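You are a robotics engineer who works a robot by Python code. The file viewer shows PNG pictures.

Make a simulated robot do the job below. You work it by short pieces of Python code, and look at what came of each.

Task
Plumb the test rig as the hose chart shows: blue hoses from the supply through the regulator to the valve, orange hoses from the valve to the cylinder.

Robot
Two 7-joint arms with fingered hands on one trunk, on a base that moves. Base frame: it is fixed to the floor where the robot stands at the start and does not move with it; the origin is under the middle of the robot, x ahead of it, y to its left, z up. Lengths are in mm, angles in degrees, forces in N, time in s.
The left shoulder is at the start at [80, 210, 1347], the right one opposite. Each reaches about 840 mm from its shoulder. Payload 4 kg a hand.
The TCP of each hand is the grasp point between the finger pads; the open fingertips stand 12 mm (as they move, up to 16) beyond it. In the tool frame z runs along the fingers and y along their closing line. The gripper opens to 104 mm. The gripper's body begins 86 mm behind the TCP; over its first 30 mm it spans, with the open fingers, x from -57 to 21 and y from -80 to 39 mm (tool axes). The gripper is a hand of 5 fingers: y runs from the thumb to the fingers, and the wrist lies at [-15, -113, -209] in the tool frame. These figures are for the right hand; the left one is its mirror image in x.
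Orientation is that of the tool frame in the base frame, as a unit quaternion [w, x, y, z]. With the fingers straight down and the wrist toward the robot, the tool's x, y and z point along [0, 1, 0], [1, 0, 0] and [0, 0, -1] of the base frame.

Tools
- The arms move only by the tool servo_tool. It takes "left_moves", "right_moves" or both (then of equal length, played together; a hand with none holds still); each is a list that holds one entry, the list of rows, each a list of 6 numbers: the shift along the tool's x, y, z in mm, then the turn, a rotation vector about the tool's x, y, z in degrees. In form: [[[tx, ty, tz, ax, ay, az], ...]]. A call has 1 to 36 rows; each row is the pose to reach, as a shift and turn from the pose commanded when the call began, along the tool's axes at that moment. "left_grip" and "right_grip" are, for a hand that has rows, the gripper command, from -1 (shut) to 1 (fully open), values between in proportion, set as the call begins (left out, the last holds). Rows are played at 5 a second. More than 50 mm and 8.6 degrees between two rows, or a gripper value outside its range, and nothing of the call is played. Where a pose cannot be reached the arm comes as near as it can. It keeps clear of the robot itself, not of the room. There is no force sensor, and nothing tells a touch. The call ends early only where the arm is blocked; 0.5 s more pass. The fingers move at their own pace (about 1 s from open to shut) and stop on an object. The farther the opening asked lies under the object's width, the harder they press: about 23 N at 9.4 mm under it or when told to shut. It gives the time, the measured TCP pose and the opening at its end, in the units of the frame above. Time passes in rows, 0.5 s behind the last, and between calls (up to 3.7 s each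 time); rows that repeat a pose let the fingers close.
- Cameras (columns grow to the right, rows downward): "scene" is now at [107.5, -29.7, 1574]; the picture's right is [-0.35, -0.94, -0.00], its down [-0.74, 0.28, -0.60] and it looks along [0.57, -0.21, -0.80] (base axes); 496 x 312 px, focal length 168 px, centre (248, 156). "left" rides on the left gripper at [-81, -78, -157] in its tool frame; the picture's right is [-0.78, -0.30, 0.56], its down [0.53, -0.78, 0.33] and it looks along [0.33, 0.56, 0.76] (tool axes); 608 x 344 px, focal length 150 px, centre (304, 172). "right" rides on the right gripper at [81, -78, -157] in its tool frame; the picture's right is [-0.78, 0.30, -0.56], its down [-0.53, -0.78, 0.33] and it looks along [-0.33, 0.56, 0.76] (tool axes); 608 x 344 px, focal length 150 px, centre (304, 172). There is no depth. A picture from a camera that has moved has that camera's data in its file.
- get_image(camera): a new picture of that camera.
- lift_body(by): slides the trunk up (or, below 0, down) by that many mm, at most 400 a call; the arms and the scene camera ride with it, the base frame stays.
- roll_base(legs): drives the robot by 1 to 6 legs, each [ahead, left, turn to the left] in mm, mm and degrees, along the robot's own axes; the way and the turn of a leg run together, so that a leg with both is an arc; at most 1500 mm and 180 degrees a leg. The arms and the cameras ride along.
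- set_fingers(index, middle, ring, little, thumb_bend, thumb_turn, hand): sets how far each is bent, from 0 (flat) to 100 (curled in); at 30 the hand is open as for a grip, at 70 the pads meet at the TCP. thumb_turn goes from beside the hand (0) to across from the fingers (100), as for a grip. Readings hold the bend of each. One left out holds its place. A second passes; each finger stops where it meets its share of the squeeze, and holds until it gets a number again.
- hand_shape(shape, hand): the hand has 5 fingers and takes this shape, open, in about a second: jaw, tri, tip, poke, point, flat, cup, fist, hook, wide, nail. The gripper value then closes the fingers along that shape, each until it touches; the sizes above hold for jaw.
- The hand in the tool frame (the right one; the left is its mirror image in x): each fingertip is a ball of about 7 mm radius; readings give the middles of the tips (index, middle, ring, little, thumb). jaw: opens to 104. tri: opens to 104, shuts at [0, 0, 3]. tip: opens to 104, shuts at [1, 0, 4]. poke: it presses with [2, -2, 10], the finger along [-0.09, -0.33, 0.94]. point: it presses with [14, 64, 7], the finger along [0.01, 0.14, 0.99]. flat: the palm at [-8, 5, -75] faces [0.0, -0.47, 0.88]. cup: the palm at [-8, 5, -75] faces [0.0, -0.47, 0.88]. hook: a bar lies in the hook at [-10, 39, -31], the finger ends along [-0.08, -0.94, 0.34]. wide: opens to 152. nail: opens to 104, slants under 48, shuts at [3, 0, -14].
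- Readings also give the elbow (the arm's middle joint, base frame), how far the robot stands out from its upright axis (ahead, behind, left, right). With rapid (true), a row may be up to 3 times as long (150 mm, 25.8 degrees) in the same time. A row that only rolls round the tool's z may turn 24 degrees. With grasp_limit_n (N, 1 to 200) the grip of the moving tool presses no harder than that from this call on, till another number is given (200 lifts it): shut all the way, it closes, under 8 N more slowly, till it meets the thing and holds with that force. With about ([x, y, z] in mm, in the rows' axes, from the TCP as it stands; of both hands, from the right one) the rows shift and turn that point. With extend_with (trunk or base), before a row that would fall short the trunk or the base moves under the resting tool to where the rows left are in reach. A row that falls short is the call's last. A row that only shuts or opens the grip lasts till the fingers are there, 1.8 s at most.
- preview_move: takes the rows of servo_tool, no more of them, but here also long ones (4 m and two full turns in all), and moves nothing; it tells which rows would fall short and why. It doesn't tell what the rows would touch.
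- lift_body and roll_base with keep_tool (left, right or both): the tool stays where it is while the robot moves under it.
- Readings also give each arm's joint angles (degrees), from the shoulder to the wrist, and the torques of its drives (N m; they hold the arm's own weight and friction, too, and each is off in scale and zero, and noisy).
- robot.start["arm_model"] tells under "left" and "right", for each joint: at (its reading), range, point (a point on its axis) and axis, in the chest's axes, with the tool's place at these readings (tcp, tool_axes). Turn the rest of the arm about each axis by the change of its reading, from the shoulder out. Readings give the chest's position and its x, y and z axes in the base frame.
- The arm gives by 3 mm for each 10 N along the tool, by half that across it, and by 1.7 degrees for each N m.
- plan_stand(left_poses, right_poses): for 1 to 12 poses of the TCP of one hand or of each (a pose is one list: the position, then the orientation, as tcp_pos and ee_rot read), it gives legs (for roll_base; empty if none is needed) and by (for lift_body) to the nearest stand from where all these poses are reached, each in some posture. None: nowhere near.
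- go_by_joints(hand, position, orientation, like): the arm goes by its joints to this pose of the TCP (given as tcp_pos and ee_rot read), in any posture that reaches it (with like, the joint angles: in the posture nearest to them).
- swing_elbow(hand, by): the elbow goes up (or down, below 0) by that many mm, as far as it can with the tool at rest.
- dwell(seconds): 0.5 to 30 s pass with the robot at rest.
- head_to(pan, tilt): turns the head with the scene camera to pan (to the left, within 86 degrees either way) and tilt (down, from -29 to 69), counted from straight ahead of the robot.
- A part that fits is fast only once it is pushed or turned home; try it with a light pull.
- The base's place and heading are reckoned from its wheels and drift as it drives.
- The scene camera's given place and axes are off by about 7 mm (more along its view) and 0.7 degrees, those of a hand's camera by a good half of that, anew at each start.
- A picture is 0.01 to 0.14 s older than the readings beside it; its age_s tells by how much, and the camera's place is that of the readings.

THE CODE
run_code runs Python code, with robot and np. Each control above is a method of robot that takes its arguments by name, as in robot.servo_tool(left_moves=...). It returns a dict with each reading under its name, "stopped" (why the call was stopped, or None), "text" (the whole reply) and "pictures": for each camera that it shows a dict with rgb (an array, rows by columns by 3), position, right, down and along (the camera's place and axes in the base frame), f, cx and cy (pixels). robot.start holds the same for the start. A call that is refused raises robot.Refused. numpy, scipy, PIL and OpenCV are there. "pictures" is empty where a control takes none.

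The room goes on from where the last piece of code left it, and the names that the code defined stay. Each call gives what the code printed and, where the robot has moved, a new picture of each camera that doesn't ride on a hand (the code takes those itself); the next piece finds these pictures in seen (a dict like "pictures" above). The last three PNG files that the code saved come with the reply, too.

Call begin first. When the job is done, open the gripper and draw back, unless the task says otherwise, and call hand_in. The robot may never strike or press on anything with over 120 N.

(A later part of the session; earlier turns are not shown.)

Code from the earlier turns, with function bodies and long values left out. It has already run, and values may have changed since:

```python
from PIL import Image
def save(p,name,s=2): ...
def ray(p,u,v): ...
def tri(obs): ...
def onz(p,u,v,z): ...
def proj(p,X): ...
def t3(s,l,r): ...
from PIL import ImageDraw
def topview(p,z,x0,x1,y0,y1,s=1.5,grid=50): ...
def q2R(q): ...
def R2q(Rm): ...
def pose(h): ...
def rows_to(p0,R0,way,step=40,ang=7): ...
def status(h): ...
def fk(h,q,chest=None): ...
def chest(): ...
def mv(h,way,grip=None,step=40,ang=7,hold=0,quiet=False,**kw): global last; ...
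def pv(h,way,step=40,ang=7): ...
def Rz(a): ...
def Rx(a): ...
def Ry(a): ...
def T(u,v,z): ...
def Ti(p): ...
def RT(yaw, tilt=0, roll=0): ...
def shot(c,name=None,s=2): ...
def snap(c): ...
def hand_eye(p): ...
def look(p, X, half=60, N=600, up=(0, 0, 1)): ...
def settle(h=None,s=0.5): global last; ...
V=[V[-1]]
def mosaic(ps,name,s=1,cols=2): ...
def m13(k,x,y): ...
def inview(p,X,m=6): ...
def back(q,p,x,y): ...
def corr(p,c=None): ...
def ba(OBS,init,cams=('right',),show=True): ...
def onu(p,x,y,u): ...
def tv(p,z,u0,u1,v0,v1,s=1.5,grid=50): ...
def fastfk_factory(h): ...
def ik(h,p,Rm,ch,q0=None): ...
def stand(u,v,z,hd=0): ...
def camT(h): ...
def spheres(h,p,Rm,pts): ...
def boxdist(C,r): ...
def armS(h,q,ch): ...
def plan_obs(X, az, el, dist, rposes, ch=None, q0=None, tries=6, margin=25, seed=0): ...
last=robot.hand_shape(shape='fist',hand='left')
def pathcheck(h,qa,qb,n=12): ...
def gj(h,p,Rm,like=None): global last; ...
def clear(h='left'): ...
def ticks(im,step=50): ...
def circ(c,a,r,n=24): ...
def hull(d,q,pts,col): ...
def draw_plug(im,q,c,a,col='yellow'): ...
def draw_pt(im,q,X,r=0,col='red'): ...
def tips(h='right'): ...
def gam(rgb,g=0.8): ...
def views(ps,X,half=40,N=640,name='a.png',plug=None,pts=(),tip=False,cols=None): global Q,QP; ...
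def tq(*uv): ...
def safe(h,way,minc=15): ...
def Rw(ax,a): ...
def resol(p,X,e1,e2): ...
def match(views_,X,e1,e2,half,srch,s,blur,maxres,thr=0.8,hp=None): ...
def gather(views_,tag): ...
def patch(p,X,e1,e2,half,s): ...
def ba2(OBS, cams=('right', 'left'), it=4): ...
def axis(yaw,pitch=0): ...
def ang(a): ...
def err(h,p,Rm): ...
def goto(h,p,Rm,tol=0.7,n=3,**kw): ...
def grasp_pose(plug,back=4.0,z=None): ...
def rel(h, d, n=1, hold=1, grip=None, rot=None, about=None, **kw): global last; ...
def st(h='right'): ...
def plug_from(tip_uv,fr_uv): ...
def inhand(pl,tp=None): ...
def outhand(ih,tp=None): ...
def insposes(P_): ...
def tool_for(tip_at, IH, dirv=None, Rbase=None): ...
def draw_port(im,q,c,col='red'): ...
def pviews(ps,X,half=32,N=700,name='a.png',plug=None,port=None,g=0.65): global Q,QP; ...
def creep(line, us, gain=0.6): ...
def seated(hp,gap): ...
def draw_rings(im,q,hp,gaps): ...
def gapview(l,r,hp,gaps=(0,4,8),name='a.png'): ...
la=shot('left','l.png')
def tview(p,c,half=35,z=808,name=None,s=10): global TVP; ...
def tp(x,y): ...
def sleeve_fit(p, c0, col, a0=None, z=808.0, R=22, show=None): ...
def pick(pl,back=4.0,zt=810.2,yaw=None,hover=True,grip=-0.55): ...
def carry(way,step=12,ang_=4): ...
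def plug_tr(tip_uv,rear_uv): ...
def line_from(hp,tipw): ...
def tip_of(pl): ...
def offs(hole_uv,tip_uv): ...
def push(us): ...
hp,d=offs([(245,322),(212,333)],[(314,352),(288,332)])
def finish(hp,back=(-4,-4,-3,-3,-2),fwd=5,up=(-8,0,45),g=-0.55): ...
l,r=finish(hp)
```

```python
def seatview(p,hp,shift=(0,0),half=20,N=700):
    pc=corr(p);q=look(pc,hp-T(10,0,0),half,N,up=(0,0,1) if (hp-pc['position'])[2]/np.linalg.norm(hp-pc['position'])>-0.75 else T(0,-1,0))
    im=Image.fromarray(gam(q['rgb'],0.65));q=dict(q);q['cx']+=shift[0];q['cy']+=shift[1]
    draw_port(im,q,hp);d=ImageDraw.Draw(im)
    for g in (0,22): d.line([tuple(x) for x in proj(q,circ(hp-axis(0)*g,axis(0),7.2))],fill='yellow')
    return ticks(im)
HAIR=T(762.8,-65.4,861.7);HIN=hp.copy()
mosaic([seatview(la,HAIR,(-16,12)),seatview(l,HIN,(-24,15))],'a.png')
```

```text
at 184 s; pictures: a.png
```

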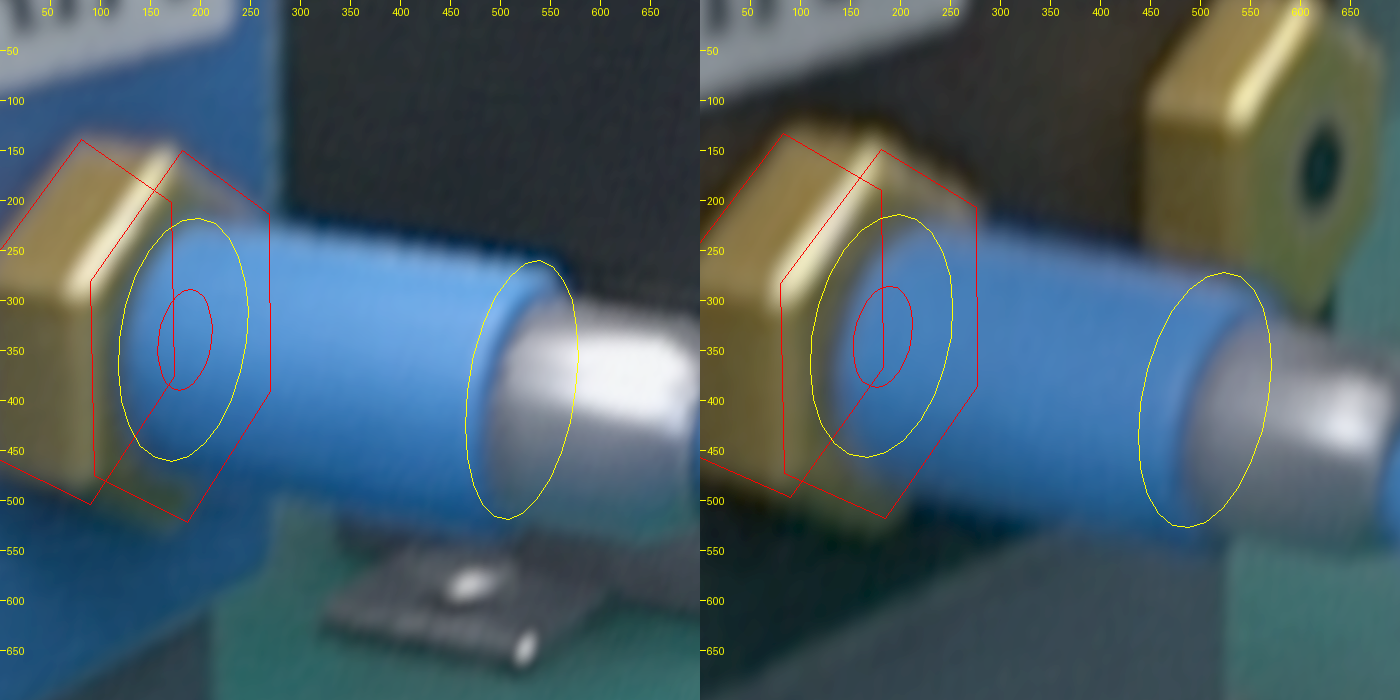

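```python
goto('right',T(745,-194.8,864.5),RT(0,6),tol=1.0,n=2,step=12)
rel('right',(0,0,0),hold=3,grip=-1);st()
l=shot('left');im0=seatview(l,HIN,(-24,15))
push([3,3,3,2,2]);l=shot('left');im1=seatview(l,HIN,(-24,15))
push([-4,-4,-3]);rel('right',(0,0,0),hold=2,grip=-0.55);rel('right',(-8,0,45),n=4);settle();st()
l=shot('left');mosaic([im0,im1,seatview(l,HIN,(-24,15)),seatview(la,HAIR,(-24,15))],'a.png')
```

```text
right at [ 745.4 -197.3  863.9] err [ 0.4 -2.5 -0.6] [-0.1  0.1 -0.1] it 2 open 24.5
right t 189.2 [ 742.9 -198.9  863.6] x-axis (-0.3, 5.7) open 6.3 tips [[13.4, 5.9, 4.2], [-10.9, 6.5, 2.5], [2.4, -17.1, 2.8]] tq [-3.98, 12.46, -1.24, 6.05, 0.24, 1.63, 0.03]
  [ 748.6 -197.2  864.9] 7.7 [-1.7 10.9 -0.9  5.3 -0.   0.8  0.1]
  [ 748.3 -197.3  864.7] 7.7 [-1.2 12.3 -0.8  5.2 -0.2  1.6  0.2]
  [ 748.8 -197.6  864.6] 7.7 [-3.4 13.9 -1.2  6.1 -0.1  2.6  0.4]
  [ 748.1 -198.4  862.7] 7.6 [-3.7 15.  -1.5  6.5  0.1  3.5  0.5]
  [ 749.2 -198.5  863.4] 7.7 [-4.6 15.6 -1.6  6.6  0.1  4.   0.5]
  [ 746.6 -200.2  864.2] 6.5 [-5.6 14.9 -1.7  6.9  0.4  3.3  0.3]
  [ 749.3 -197.8  863.8] 6.9 [-3.3 11.5 -1.   5.8  0.   1.1  0. ]
  [ 748.1 -197.6  863.7] 6.9 [-1.7 10.1 -0.8  5.3 -0.2 -0.2 -0.1]
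right t 197.2 [ 737.5 -194.   909.4] x-axis (0.2, 6.3) open 26.2 tips [[9.1, 19.3, 3.7], [-8.8, 19.9, 3.0], [-0.7, -19.8, 3.1]] tq [0.01, 10.77, -0.61, 5.17, -0.78, 0.19, 0.01]
at 197 s; pictures: scene, a.png
```

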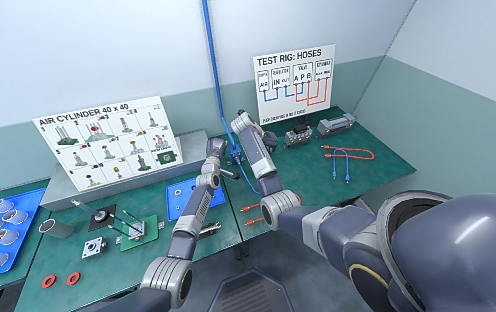

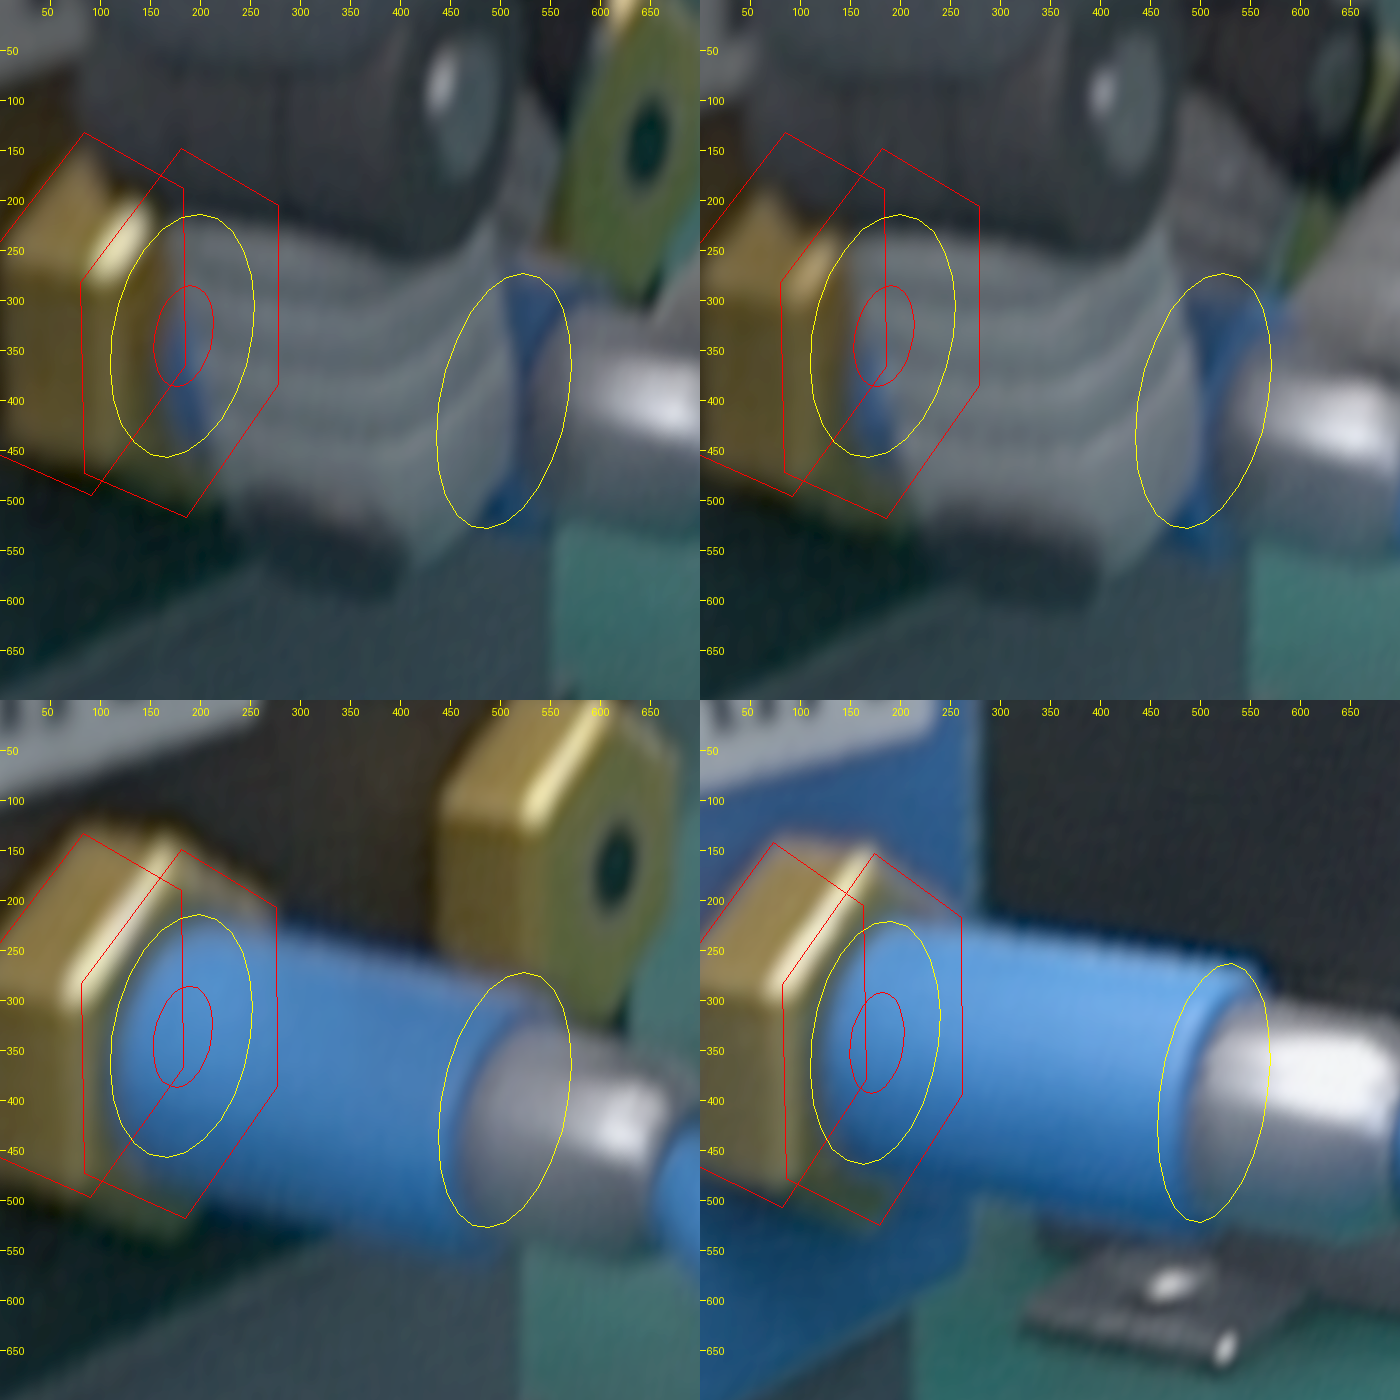

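```python
RPARK=(T(600,-330,950),RT(70,8))
mv('right',[(T(700,-220,935),RT(10,8)),RPARK])
best=None
for sd in range(3):
    o=plan_obs(HAIR-T(2,0,0),88,28,105,[RPARK],q0=np.array(last['left_joint angles']),tries=6,seed=sd,margin=20)
```

```text
right t 200.5 tcp [ 639.7 -243.5  950.2] open 26.2 J [ 25.7  22.6  17.5 100.   14.2 -89.9 -18. ] elb [328.8, -105.6, 986.3] stop None
cost 0.62 q [-17.7  53.1 -35.4  20.  -62.2  65.  -62.7] tcp [ 694.5 -150.8  962.8] cam [752.4  28.3 913.1] D 107 uv [399.7  79.8] clear 36.0 157.0 138.0 ztool [ 30.5 -90.9  28.3]
cost 1.94 q [-15.1  57.2 -60.8  22.3 -29.2  46.1 -48. ] tcp [ 757.4 -156.9  977.9] cam [740.2  26.3 914.4] D 108 uv [398.8  79.3] clear 37.0 164.0 161.0 ztool [ 63.9 -75.1  16.7]
cost 0.49 q [-15.5  56.2 -57.5  17.4 -40.7  65.7 -68.3] tcp [ 687.4 -148.1  960.4] cam [755.1  27.8 911.9] D 106 uv [400.2  79.8] clear 33.0 158.0 156.0 ztool [ 25.3 -92.1  29.6]
at 201 s; pictures: scene
```

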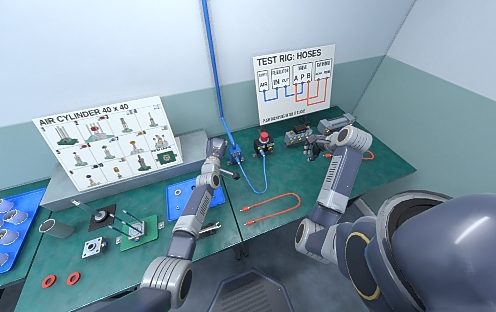

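```python
o=plan_obs(HAIR-T(2,0,0),88,28,105,[RPARK],q0=np.array([-15.5,56.2,-57.5,17.4,-40.7,65.7,-68.3]),tries=1,margin=20)
pl_,Rl_=pose('left')
way=[(T(770,20,970),Rl_),(T(720,-60,1030),Rl_)]
if safe('left',way,12): mv('left',way)
pu=o[0]+T(-30,0,70);qu,e,_=ik('left',pu,o[1],chest(),o[2]);print(qu,e)
pathcheck('left',last['left_joint angles'],qu)
print(safe('left',[(pu,o[1]),(o[0],o[1])]));pv('left',[(pu,o[1]),(o[0],o[1])])
```

```text
cost 0.0 q [-16.   56.8 -59.7  15.8 -43.2  67.8 -71.8] tcp [ 673.4 -145.2  944.3] cam [757.2  27.4 911.2] D 105 uv [400.   91.8] clear 31.0 160.0 157.0 ztool [ 16.2 -95.1  26.2]
safe? [ 29.6 131.2   0. ] rows 6 q [-84.2  37.9  67.2  80.3  -5.4  -8.4 -42. ]
left t 202.2 tcp [ 722.1   42.1 1030.1] open 96.2 J [-84.3  38.3  67.7  80.6  -3.2  -8.9 -44.7] elb [203.2, 153.8, 1026.9] stop None
[ -2.   54.9 -67.4  46.5 -50.2  56.6 -53.3] 0.003952507704971621
[(99, 131), (147, 106), (164, 86), (157, 76), (157, 74), (166, 81), (172, 94), (144, 91), (119, 64), (96, 32), (79, 46), (72, 123)]
safe? [ 12.7 123.9   0. ] rows 24 q [-20.8  54.6 -23.6  13.9 -77.   71.8 -70.3]
False
every row is in reach
left fingertips at the last pose, as now bent (base frame): [[678.0, 6.0, 930.0], [666.0, 5.0, 940.0], [654.0, 8.0, 950.0], [643.0, 13.0, 957.0], [687.0, -37.0, 914.0]]
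at 202 s; pictures: scene
```

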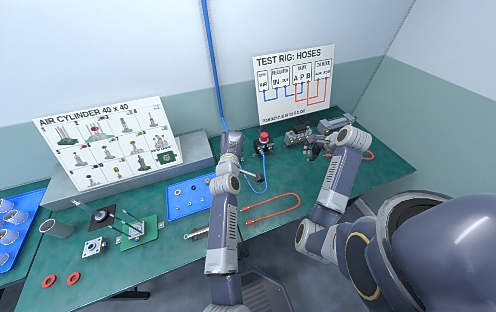

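```python
gj('left',pu,o[1],qu);clear()
if safe('left',[(o[0]+[0,0,4],o[1])],15):
    mv('left',[(o[0]+[0,0,4],o[1])],step=20,hold=1);clear();settle()
le=shot('left','l.png')
mosaic([Image.fromarray(gam(look(corr(le),h-T(8,0,0),20,700)['rgb'],0.65)) for h in (HAIR,HIN)],'a.png')
```

```text
left t 206.5 tcp [ 656.5  -54.5 1015.1] open 96.2 J [ -1.3  54.  -66.1  48.3 -52.5  56.6 -52.2] elb [419.9, 376.9, 1083.0] stop None
[(68, 123)]
safe? [ 33.5 151.5   0. ] rows 2 q [-15.6  56.5 -58.6  17.3 -44.9  67.3 -70.7]
left t 208.4 tcp [688.  -48.8 947.5] open 96.2 J [-14.7  56.1 -58.6  18.7 -45.4  67.  -70.4] elb [420.9, 318.1, 1093.3] stop None
[(34, 161)]
at 209 s; pictures: scene, l.png, a.png
```

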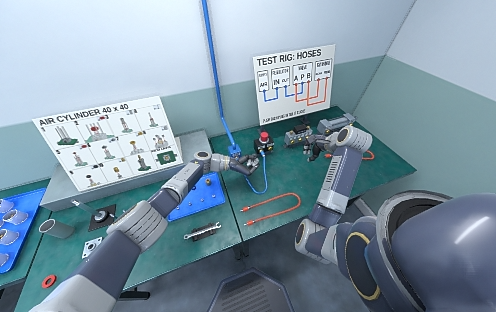

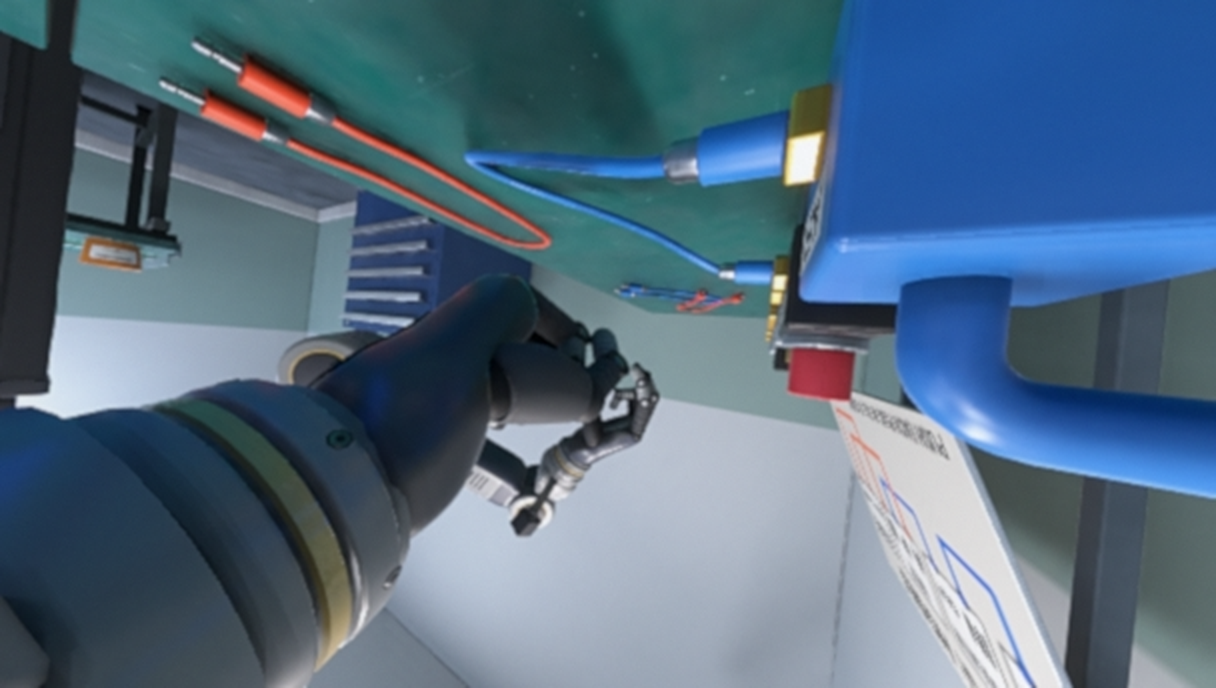

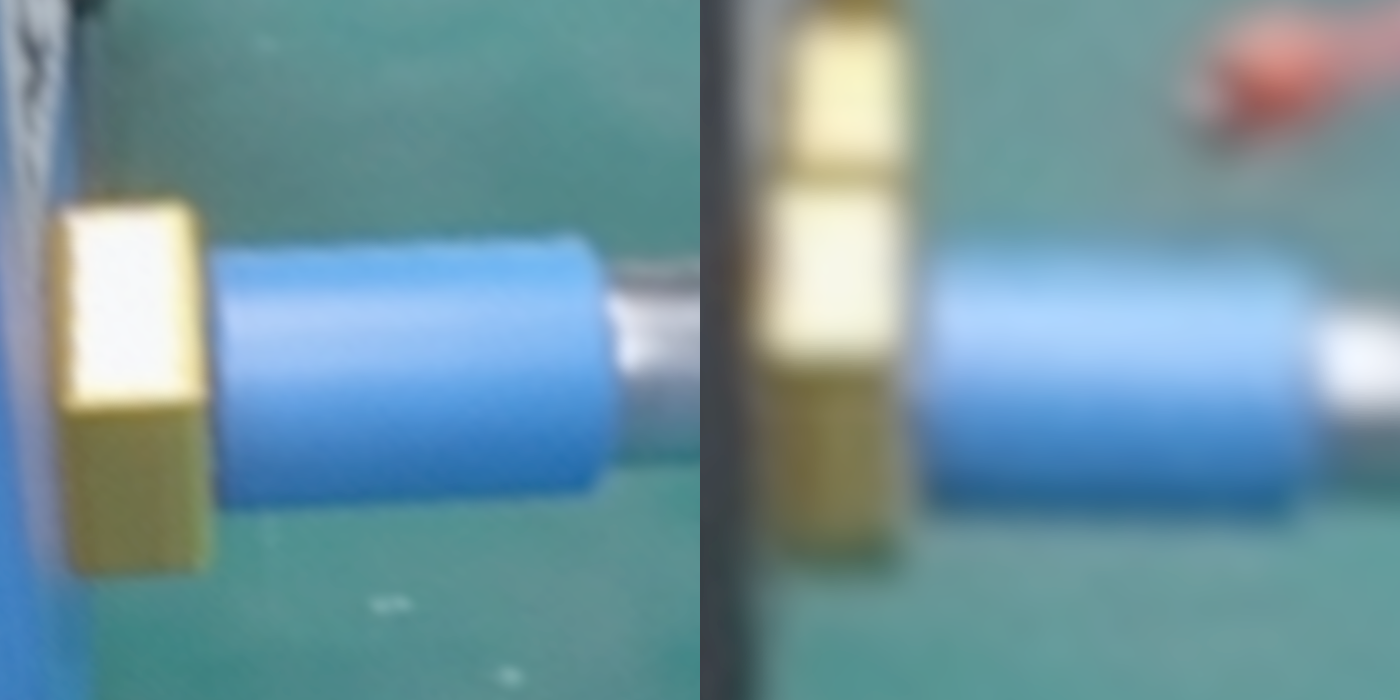

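```python
RPARK=(T(560,-450,980),RT(85,8))
mv('right',[RPARK])
o=plan_obs(HIN-T(3,0,0),87,48,110,[RPARK],q0=np.array(last['left_joint angles']),tries=1,margin=18)
way=[(pose('left')[0]+T(-10,-20,40),pose('left')[1]),(o[0]+T(-10,0,20),o[1]),(o[0],o[1])]
if safe('left',way,12):
    mv('left',way,step=25,hold=1);clear();settle()
le2=shot('left')
mosaic([ticks(Image.fromarray(gam(look(corr(p),h-T(8,0,0),20,700)['rgb'],0.65))) for p,h in ((le,HAIR),(le2,HIN))],'a.png')
```

```text
right t 210.4 tcp [ 616.5 -366.2  976.9] open 26.2 J [  45.2   40.5   20.1   79.5   22.7 -101.9  -47.6] elb [375.4, -189.3, 1028.6] stop None
cost 10.67 q [-32.7  63.  -73.9  10.  -62.6  54.8 -83.5] tcp [ 605.4 -213.6  863.6] cam [723.8 -96.  963.7] D 147 uv [426.6  80. ] clear 19.0 199.0 131.0 ztool [-25.  -95.2 -17.7]
safe? [ 19.3 181.    0. ] rows 11 q [-32.8  62.9 -73.3   9.9 -63.1  54.9 -83.5]
left t 213.2 tcp [ 626.5 -129.5  861.8] open 96.2 J [-30.9  62.4 -74.3  14.1 -64.9  53.8 -80.8] elb [428.1, 243.6, 1123.9] stop None
[(20, 194)]
at 214 s; pictures: scene, a.png
```

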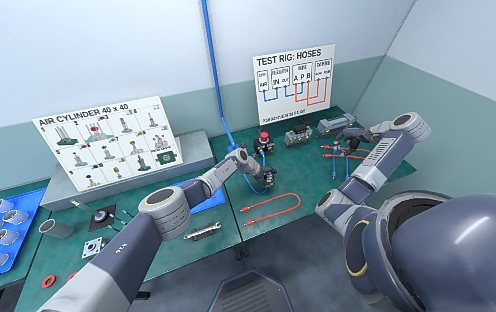

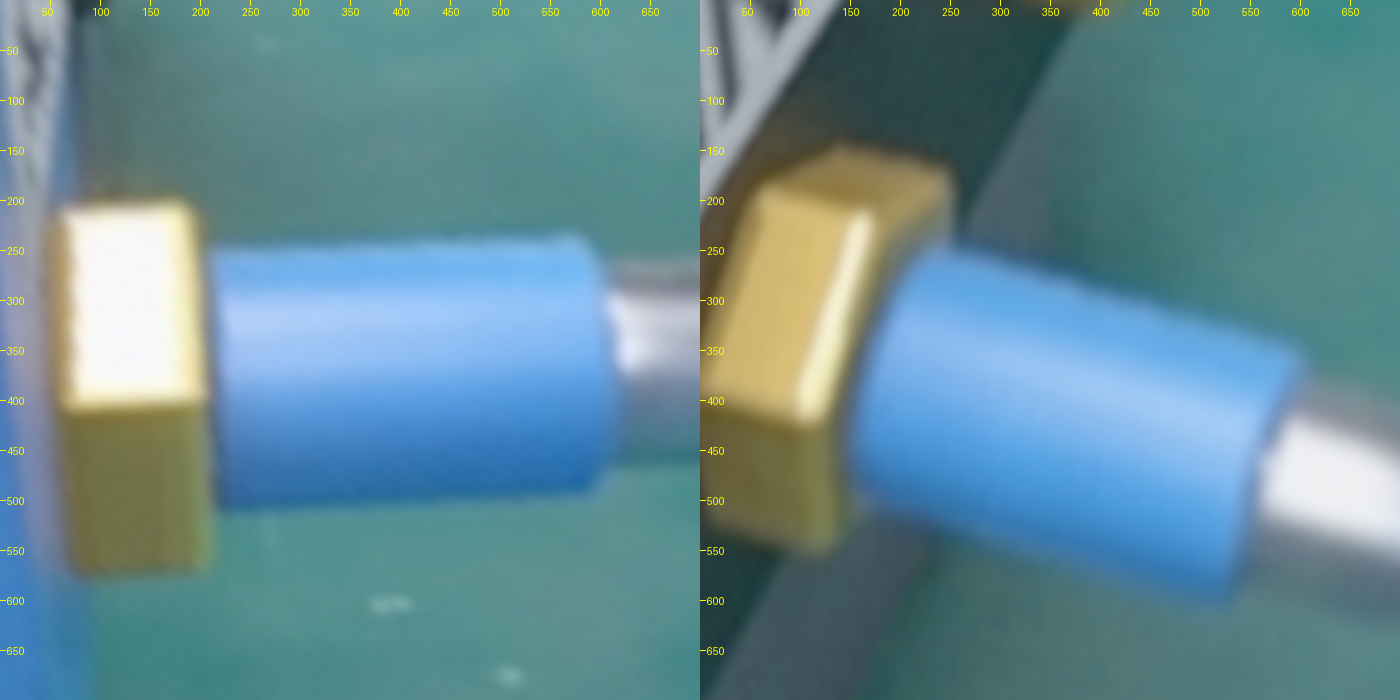

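```python
pl_,Rl_=pose('left')
mv('left',[(pl_+T(-10,20,70),Rl_),(pl_+T(-30,120,130),Rl_)]);clear()
last=robot.head_to(pan=-75,tilt=40);S2=shot('scene','a.png',3)
last=robot.head_to(pan=-25,tilt=50);S=shot('scene','b.png',3)
```

```text
left t 215.3 tcp [581.2 -15.7 994.1] open 96.2 J [  9.4  71.1 -90.4  73.6 -74.9  54.8 -48.9] elb [448.0, 431.7, 1169.3] stop None
[(116, 181)]
at 219 s; pictures: scene, a.png, b.png
```

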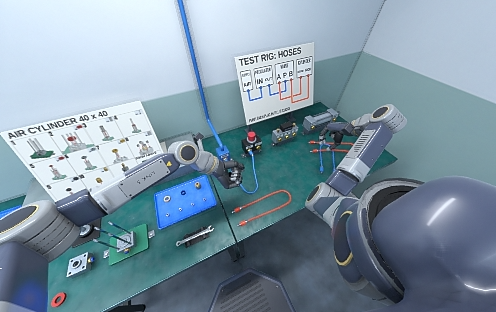

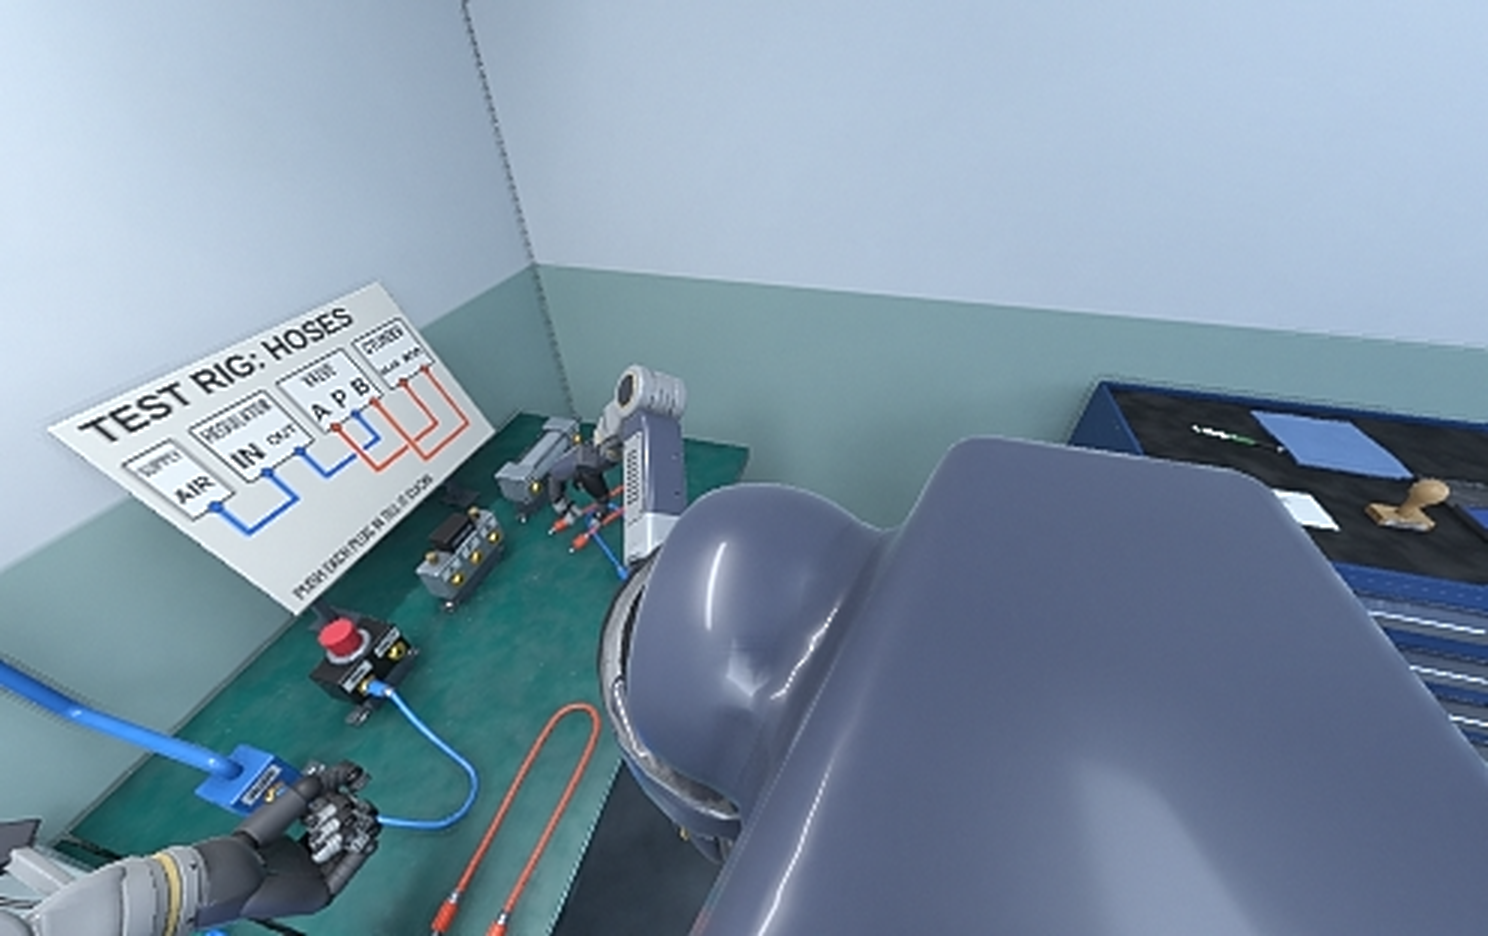

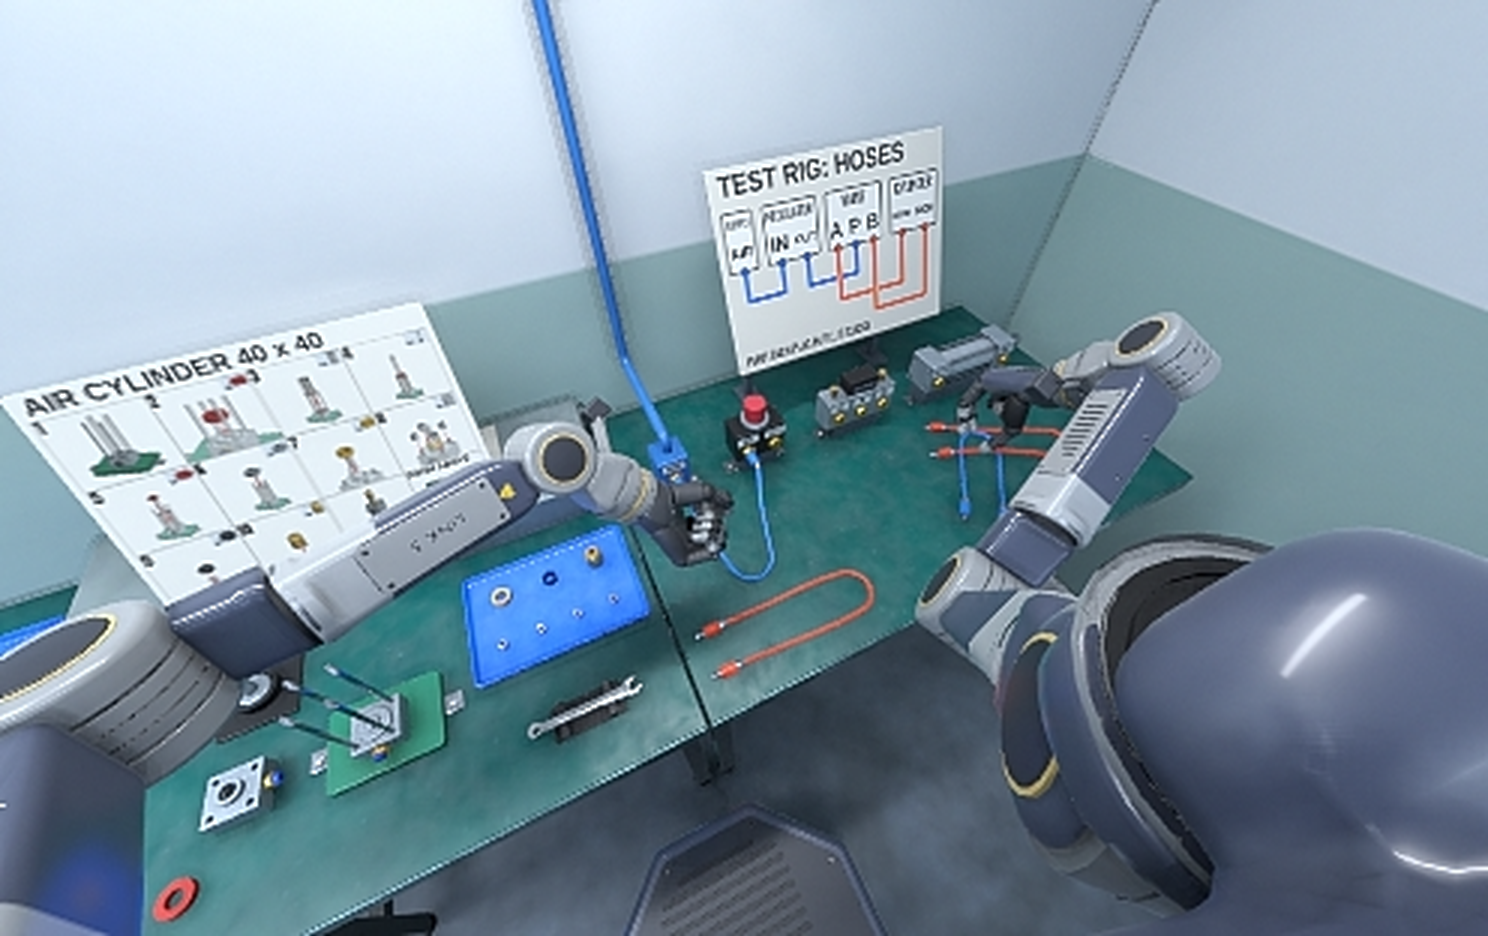

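```python
def findv(p,cam='right'):
    c=[v for v in V if v['cam']==cam and 'tcp' in v];return min(c,key=lambda v:np.linalg.norm(Ti(v['tcp'][0])-p))
ra1=findv((708.9,-55,861.3));ra2=findv((740.8,-68.3,908.1));ra3=findv((697.6,-195,866.5))
x,e=tri([(S2,1101/3,382/3),(corr(ra1),955/2,208/2),(corr(ra2),962/2,227/2),(corr(ra3),1003/2,280/2)]);print(Ti(x),e)
print(Ti(onz(S2,1340/3,565/3,x[2])),Ti(onz(S2,1487/3,585/3,x[2])),Ti(onz(corr(ra1),1040/2,318/2,x[2])),Ti(onz(corr(ra1),1113/2,410/2,x[2])))
tg={'pick':(T(505,-520,812),RT(140,7)),'hov':(T(505,-520,880),RT(140,7)),'OUT':(T(752,-245,865),RT(0,7)),'preOUT':(T(700,-245,865),RT(0,7)),'P':(T(752,-420,865),RT(0,7)),'pick2':(T(750,-305,812),RT(0,7))}
for st_ in [(150,-100,1270),(170,-140,1270),(170,-180,1270),(190,-200,1270)]:
    print(st_)
    for k,(p,Rm) in tg.items():
        q,e,el=ik('right',p,Rm,stand(*st_));print('  ',k,q,round(e,1),Ti(el))
```

```text
[ -309.5 -1082.6   968.2] [2.7, 3.2, 2.0, 2.5]
[-488.  -619.1  968.2] [-655.6 -626.7  968.2] [-597.9 -792.6  968.2] [-906.9 -607.5  968.2]
(150, -100, 1270)
   pick [  42.9   24.2   16.9   68.4   27.6 -107.9 -100.1] 0.0 [ 309.  -376.3  989.1]
   hov [  65.1   26.9  -16.    77.9   46.  -112.   -84.2] 0.0 [ 272.8 -418.8  994.4]
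   OUT [-19.3  49.5  -2.2  38.7 -35.1 -95.5 111.8] 0.0 [ 430.8 -238.3 1060.6]
   preOUT [ -22.8   38.3    1.    57.1  -38.  -102.1  108.4] 0.0 [ 384.4 -242.5 1022.8]
   P [ -1.6  41.9   2.9  51.2 -38.9 -86.6  91.8] 0.0 [ 413.2 -302.6 1034.3]
   pick2 [-12.9  44.6  -2.3  36.7 -35.7 -86.3 110.8] 0.0 [ 419.4 -265.9 1043.2]
(170, -140, 1270)
   pick [  36.9   15.8   20.6   79.1   29.7 -109.   -97.5] 0.0 [ 303.2 -381.6  976.9]
   hov [  73.2   19.8  -26.3   88.5   48.4 -112.   -80. ] 0.0 [ 263.9 -432.8  982.3]
   OUT [-24.4  48.6  -1.9  40.  -34.8 -98.9 115.4] 0.0 [ 441.  -261.8 1057.5]
   preOUT [ -28.2   38.     0.7   57.5  -37.2 -105.6  112.9] 0.0 [ 396.6 -268.8 1022. ]
   P [ -7.   38.1   3.4  57.4 -39.4 -91.3  94.2] 0.0 [ 415.6 -327.1 1022.3]
   pick2 [-18.2  42.5  -1.7  40.2 -35.7 -90.3 113.9] 0.0 [ 426.4 -290.8 1036. ]
(170, -180, 1270)
   pick [  29.3    9.9   22.5   85.8   32.6 -106.7  -92.4] 0.0 [ 280.5 -398.5  971.8]
   hov [  68.2   13.6  -23.2   95.3   45.4 -112.   -77.4] 0.0 [ 260.2 -440.8  974.6]
   OUT [-27.9  53.7  -3.8  31.3 -32.  -98.4 121.1] 0.0 [ 451.5 -282.2 1077.2]
   preOUT [ -32.    42.3   -0.    50.6  -35.7 -106.1  118.2] 0.0 [ 406.4 -289.8 1035.3]
   P [-11.2  39.2   2.2  55.6 -39.  -94.   98.7] 0.0 [ 418.3 -354.3 1025.5]
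   pick2 [-22.1  46.4  -3.3  33.8 -33.6 -91.  119.1] 0.0 [ 436.6 -313.5 1049.3]
(190, -200, 1270)
   pick [  25.3    4.3   25.3   91.4   34.8 -106.3  -91.2] 0.0 [ 275.3 -403.   970. ]
   hov [  84.4    9.5  -39.6  101.1   46.3 -112.   -76.5] 0.0 [ 258.5 -444.2  972. ]
   OUT [ -31.1   51.6   -2.7   34.9  -32.5 -101.3  122.5] 0.0 [ 458.9 -294.4 1068.9]
   preOUT [ -35.4   41.1    0.3   52.6  -35.4 -108.6  120.4] 0.0 [ 416.  -303.3 1031.3]
   P [-14.4  36.    2.6  60.7 -39.3 -97.1  99.8] 0.0 [ 422.5 -368.2 1016.1]
   pick2 [-25.4  43.7  -2.2  38.3 -34.  -94.1 120.3] 0.0 [ 442.1 -326.9 1039.9]
at 219 s; pictures: none, as the robot has not moved
```

```python
last=robot.roll_base(legs=[[18,-240,1.0]])
print(last['robot x, y, heading'],Ti(chest()[0]),last['stopped'])
last=robot.head_to(pan=-20,tilt=52)
print(Ti(pose('left')[0]),Ti(pose('right')[0]))
pl_,Rl_=pose('left')
way=[(pl_+T(0,200,20),Rl_)]
if safe('left',way): mv('left',way)
way=[(T(560,-590,920),RT(105,7))]
if safe('right',way): mv('right',way,hold=1)
settle();r=shot('right','r.png')
```

```text
[178.4, -114.9, 8.0] [ 164.9 -139.2 1266.8] None
[ 594.9 -322.4  994.3] [ 587.8 -675.8  975.6]
safe? [124.2 206.8   0. ] rows 6 q [ 44.1  71.3 -92.1  88.5 -69.2  69.3 -65. ]
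left t 224.3 tcp [ 606.4  -38.9 1012.6] open 96.2 J [ 44.2  71.2 -92.2  88.9 -69.4  69.  -64.9] elb [387.3, 343.4, 1171.5] stop None
safe? [ 93.9 320.9   0. ] rows 3 q [  41.6   27.1   18.1   87.4   30.3 -105.5  -60.5]
right t 225.6 tcp [ 637.7 -505.7  919.7] open 26.2 J [  41.7   26.8   18.    87.7   30.4 -105.7  -60.7] elb [387.5, -372.1, 990.4] stop None
at 226 s; pictures: scene, r.png
```

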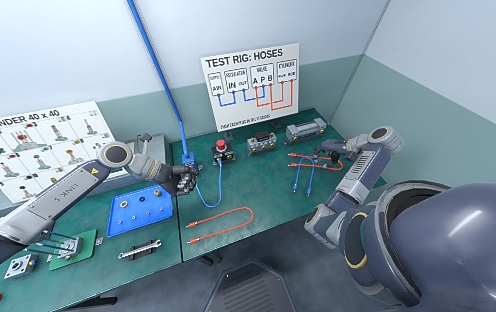

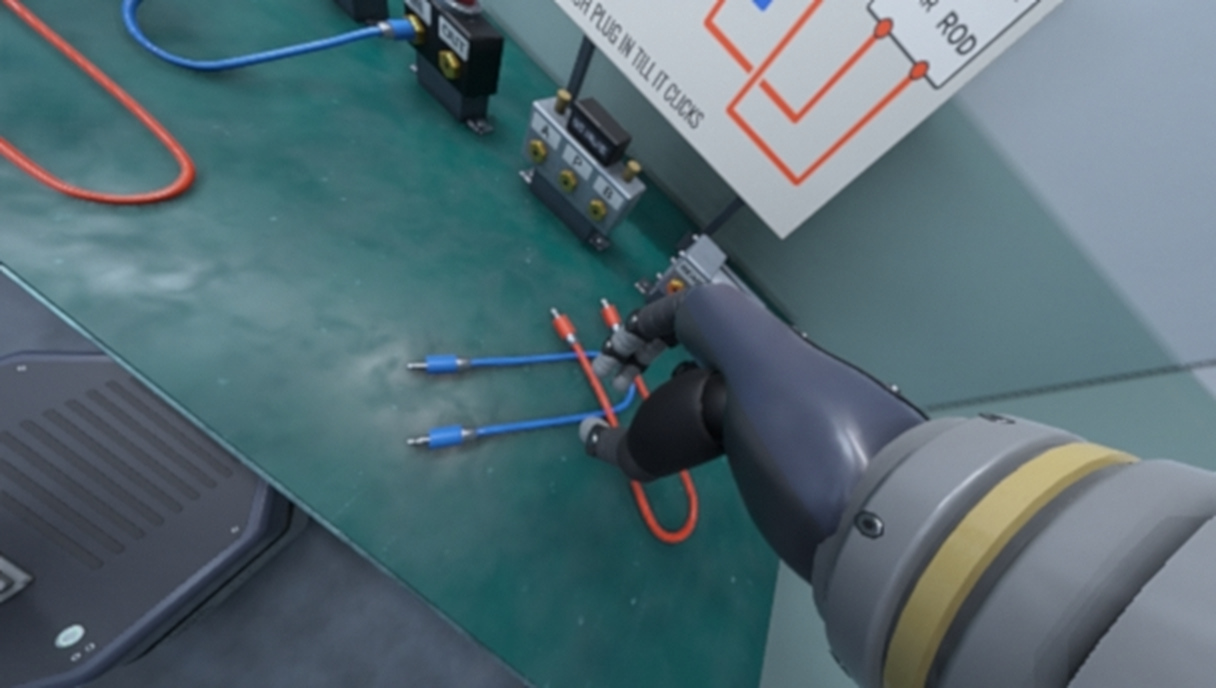

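```python
TILT=6.5
c0=onz(corr(r),447/2,436/2,808);pl=sleeve_fit(r,c0,'b',140);r_prev=r
gp=pl[0]-pl[1]*4.5;gp[2]=812;gR=RT(ang(pl[1])[0],TILT)
pv('right',[(gp+T(10,-25,45),RT(125,TILT)),(gp+[0,0,25],gR),(gp,gR)])
mv('right',[(gp+T(10,-25,45),RT(125,TILT))],grip=-0.5,hold=1);settle()
r=shot('right');pl_b=sleeve_fit(r,pl[0],'b',140)
views([r_prev,r],pl[0],36,600,plug=pl_b)
```

```text
plug [ 500.9 -528.   808. ] yaw 138.7
every row is in reach
right fingertips at the last pose, as now bent (base frame): [[574.0, -436.0, 809.0], [589.0, -446.0, 809.0], [594.0, -480.0, 865.0], [602.0, -488.0, 870.0], [560.0, -474.0, 810.0]]
right t 227.3 tcp [ 582.4 -478.7  856. ] open 27.8 J [  44.9   18.7   15.8   85.1   33.5 -109.   -82.7] elb [353.5, -353.3, 976.5] stop None
plug [ 501.  -528.3  808. ] yaw 138.4
at 228 s; pictures: scene, a.png
```

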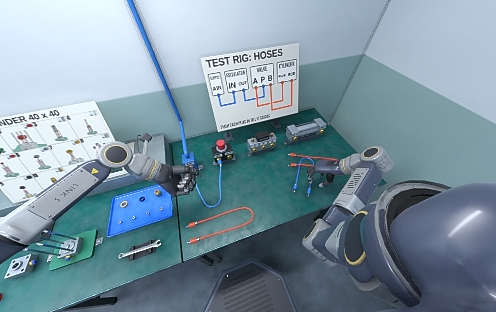

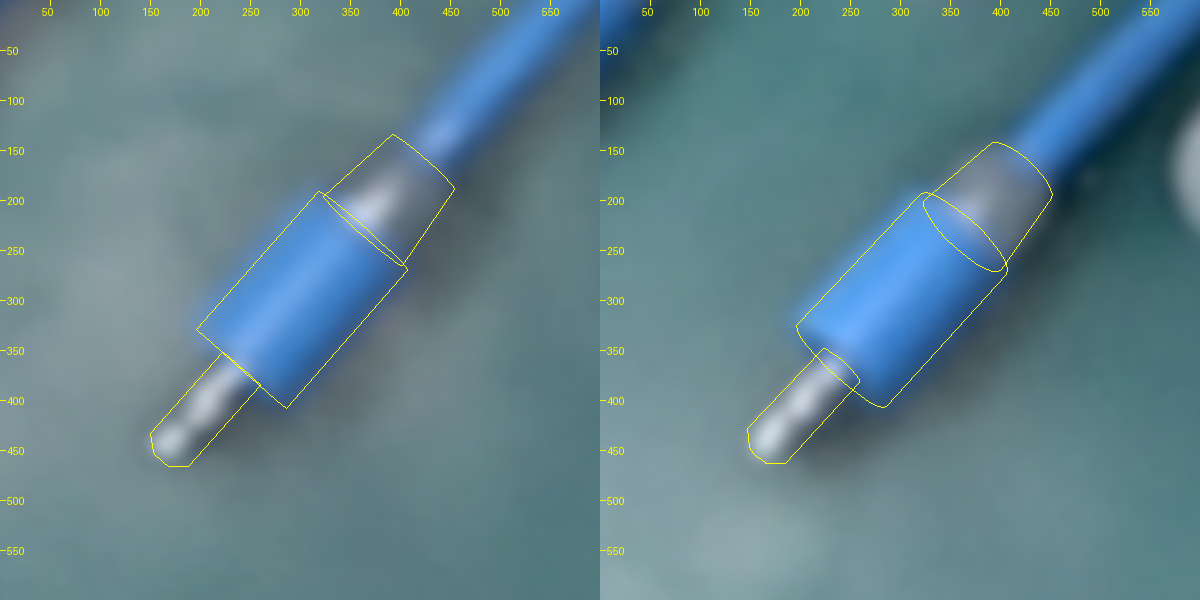

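```python
def pick(pl,back=4.5,zt=810.6,yaw=None,grip=-0.55):
    c,a=pl;yaw=ang(a)[0] if yaw is None else yaw
    gp=c-a*back;gp[2]=zt;gR=RT(yaw,TILT)
    mv('right',[(gp+[0,0,22],gR)],step=15,ang=5,quiet=True,grip=grip)
    mv('right',[(gp+[0,0,9],gR)],step=7,quiet=True,hold=1)
    for i in range(2):
        e,ro=err('right',gp,gR);rel('right',(-0.6*e[0],-0.6*e[1],-2),hold=0);print('  ',err('right',gp,gR),np.array(last['right_joint torques']))
    return gp,gR
def down(gp,gR,corr_=(0,0),dz=None):
    e,_=err('right',gp,gR);dz=e[2]+0.5 if dz is None else dz
    rel('right',(corr_[0],corr_[1],-dz*0.4),hold=0);print('  ',err('right',gp,gR)[0],np.array(last['right_joint torques']))
    rel('right',(0,0,-dz*0.6),hold=0);print('  ',err('right',gp,gR)[0],np.array(last['right_joint torques']))
def handview(r,pl=None,name='a.png',half=30,N=700):
    # view along the camera ray, plug axis to the left, tool-frame marks
    global Q
    t,Rm=r['tcp'];q=look(corr(r),t+Rm@[6,0,4],half,N,up=Rm[:,1]);Q=[q];im=Image.fromarray(gam(q['rgb'],0.7))
    if pl is not None:draw_plug(im,q,*pl)
    ticks(im).save(name);return im
gp,gR=pick(pl_b);r=shot('right');handview(r,pl_b);print(inhand(pl_b)[0],inhand(pl_b)[1]*100)
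```

```text
(array([-0.1, -1. ,  7.9]), array([-0. , -0. ,  0.3])) [ 0.5  6.5  0.   5.2  0.7 -0.2 -0. ]
   (array([0.2, 0.3, 5.2]), array([-0.1,  0.1,  0.3])) [-0.3  6.5 -0.2  4.8  0.7 -0.1  0. ]
[ 3.5 -0.3  8.3] [99.3  0.6 11.4]
at 231 s; pictures: scene, a.png
```

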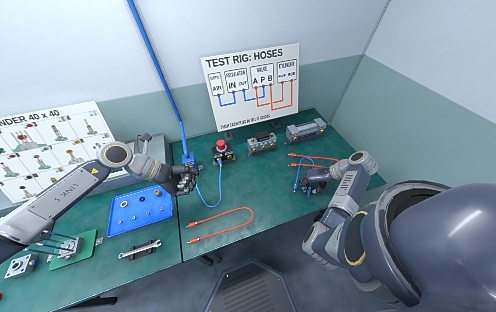

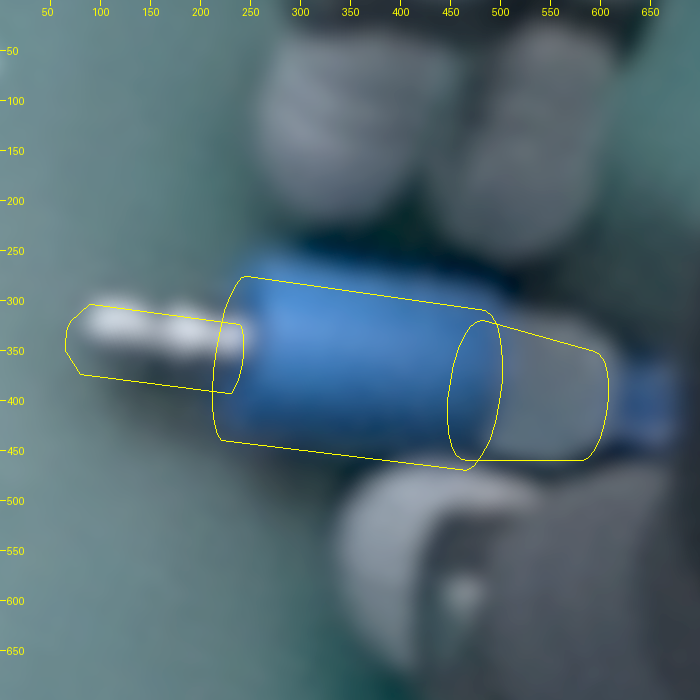

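```python
down(gp,gR,(1.5,-0.1))
rel('right',(0,0,0),hold=3,grip=-1);st()
r=shot('right');im0=handview(r)
rel('right',(0,0,12),n=3);st()
ok=carry([(T(475,-490,824),RT(130,TILT)),(T(465,-450,828),RT(115,TILT))])
r=shot('right','r.png');mosaic([im0,handview(r)],'a.png')
```

```text
[ 1.7 -0.3  4.3] [ 0.4  6.4  0.2  5.2  0.8 -0.2 -0. ]
   [1.6 0.9 1.6] [-0.2  5.5  0.   4.3  0.3  0.1  0. ]
right t 234.0 [ 506.4 -530.6  812.2] x-axis (138.7, 6.5) open 8.6 tips [[10.1, 8.5, 4.4], [-8.7, 8.9, 3.1], [-0.3, -14.3, 1.7]] tq [-0.01, 5.46, -0.15, 4.04, 0.32, -0.04, -0.05]
right t 235.0 [ 506.1 -531.5  822.3] x-axis (138.7, 6.7) open 9.1 tips [[9.2, 9.1, 3.3], [-12.5, 7.3, 1.5], [0.6, -15.3, 2.6]] tq [0.21, 7.12, 0.01, 4.71, 0.71, -0.32, 0.02]
right t 237.1 [ 475.3 -490.6  823.3] x-axis (129.9, 6.6) open 7.6 tips [[5.1, 7.2, 2.6], [-10.5, 7.0, 2.9], [-1.3, -13.7, 3.0]] tq [0.68, 4.74, 0.22, 4.84, 0.75, -0.11, -0.02]
right t 238.4 [ 465.1 -448.7  828. ] x-axis (115.2, 6.7) open 7.7 tips [[6.8, 1.8, 1.2], [-12.0, 2.4, 1.4], [-1.0, -5.2, -0.6]] tq [-0.01, 2.87, 0.19, 4.95, 0.79, 0.07, -0.01]
at 238 s; pictures: scene, r.png, a.png
```

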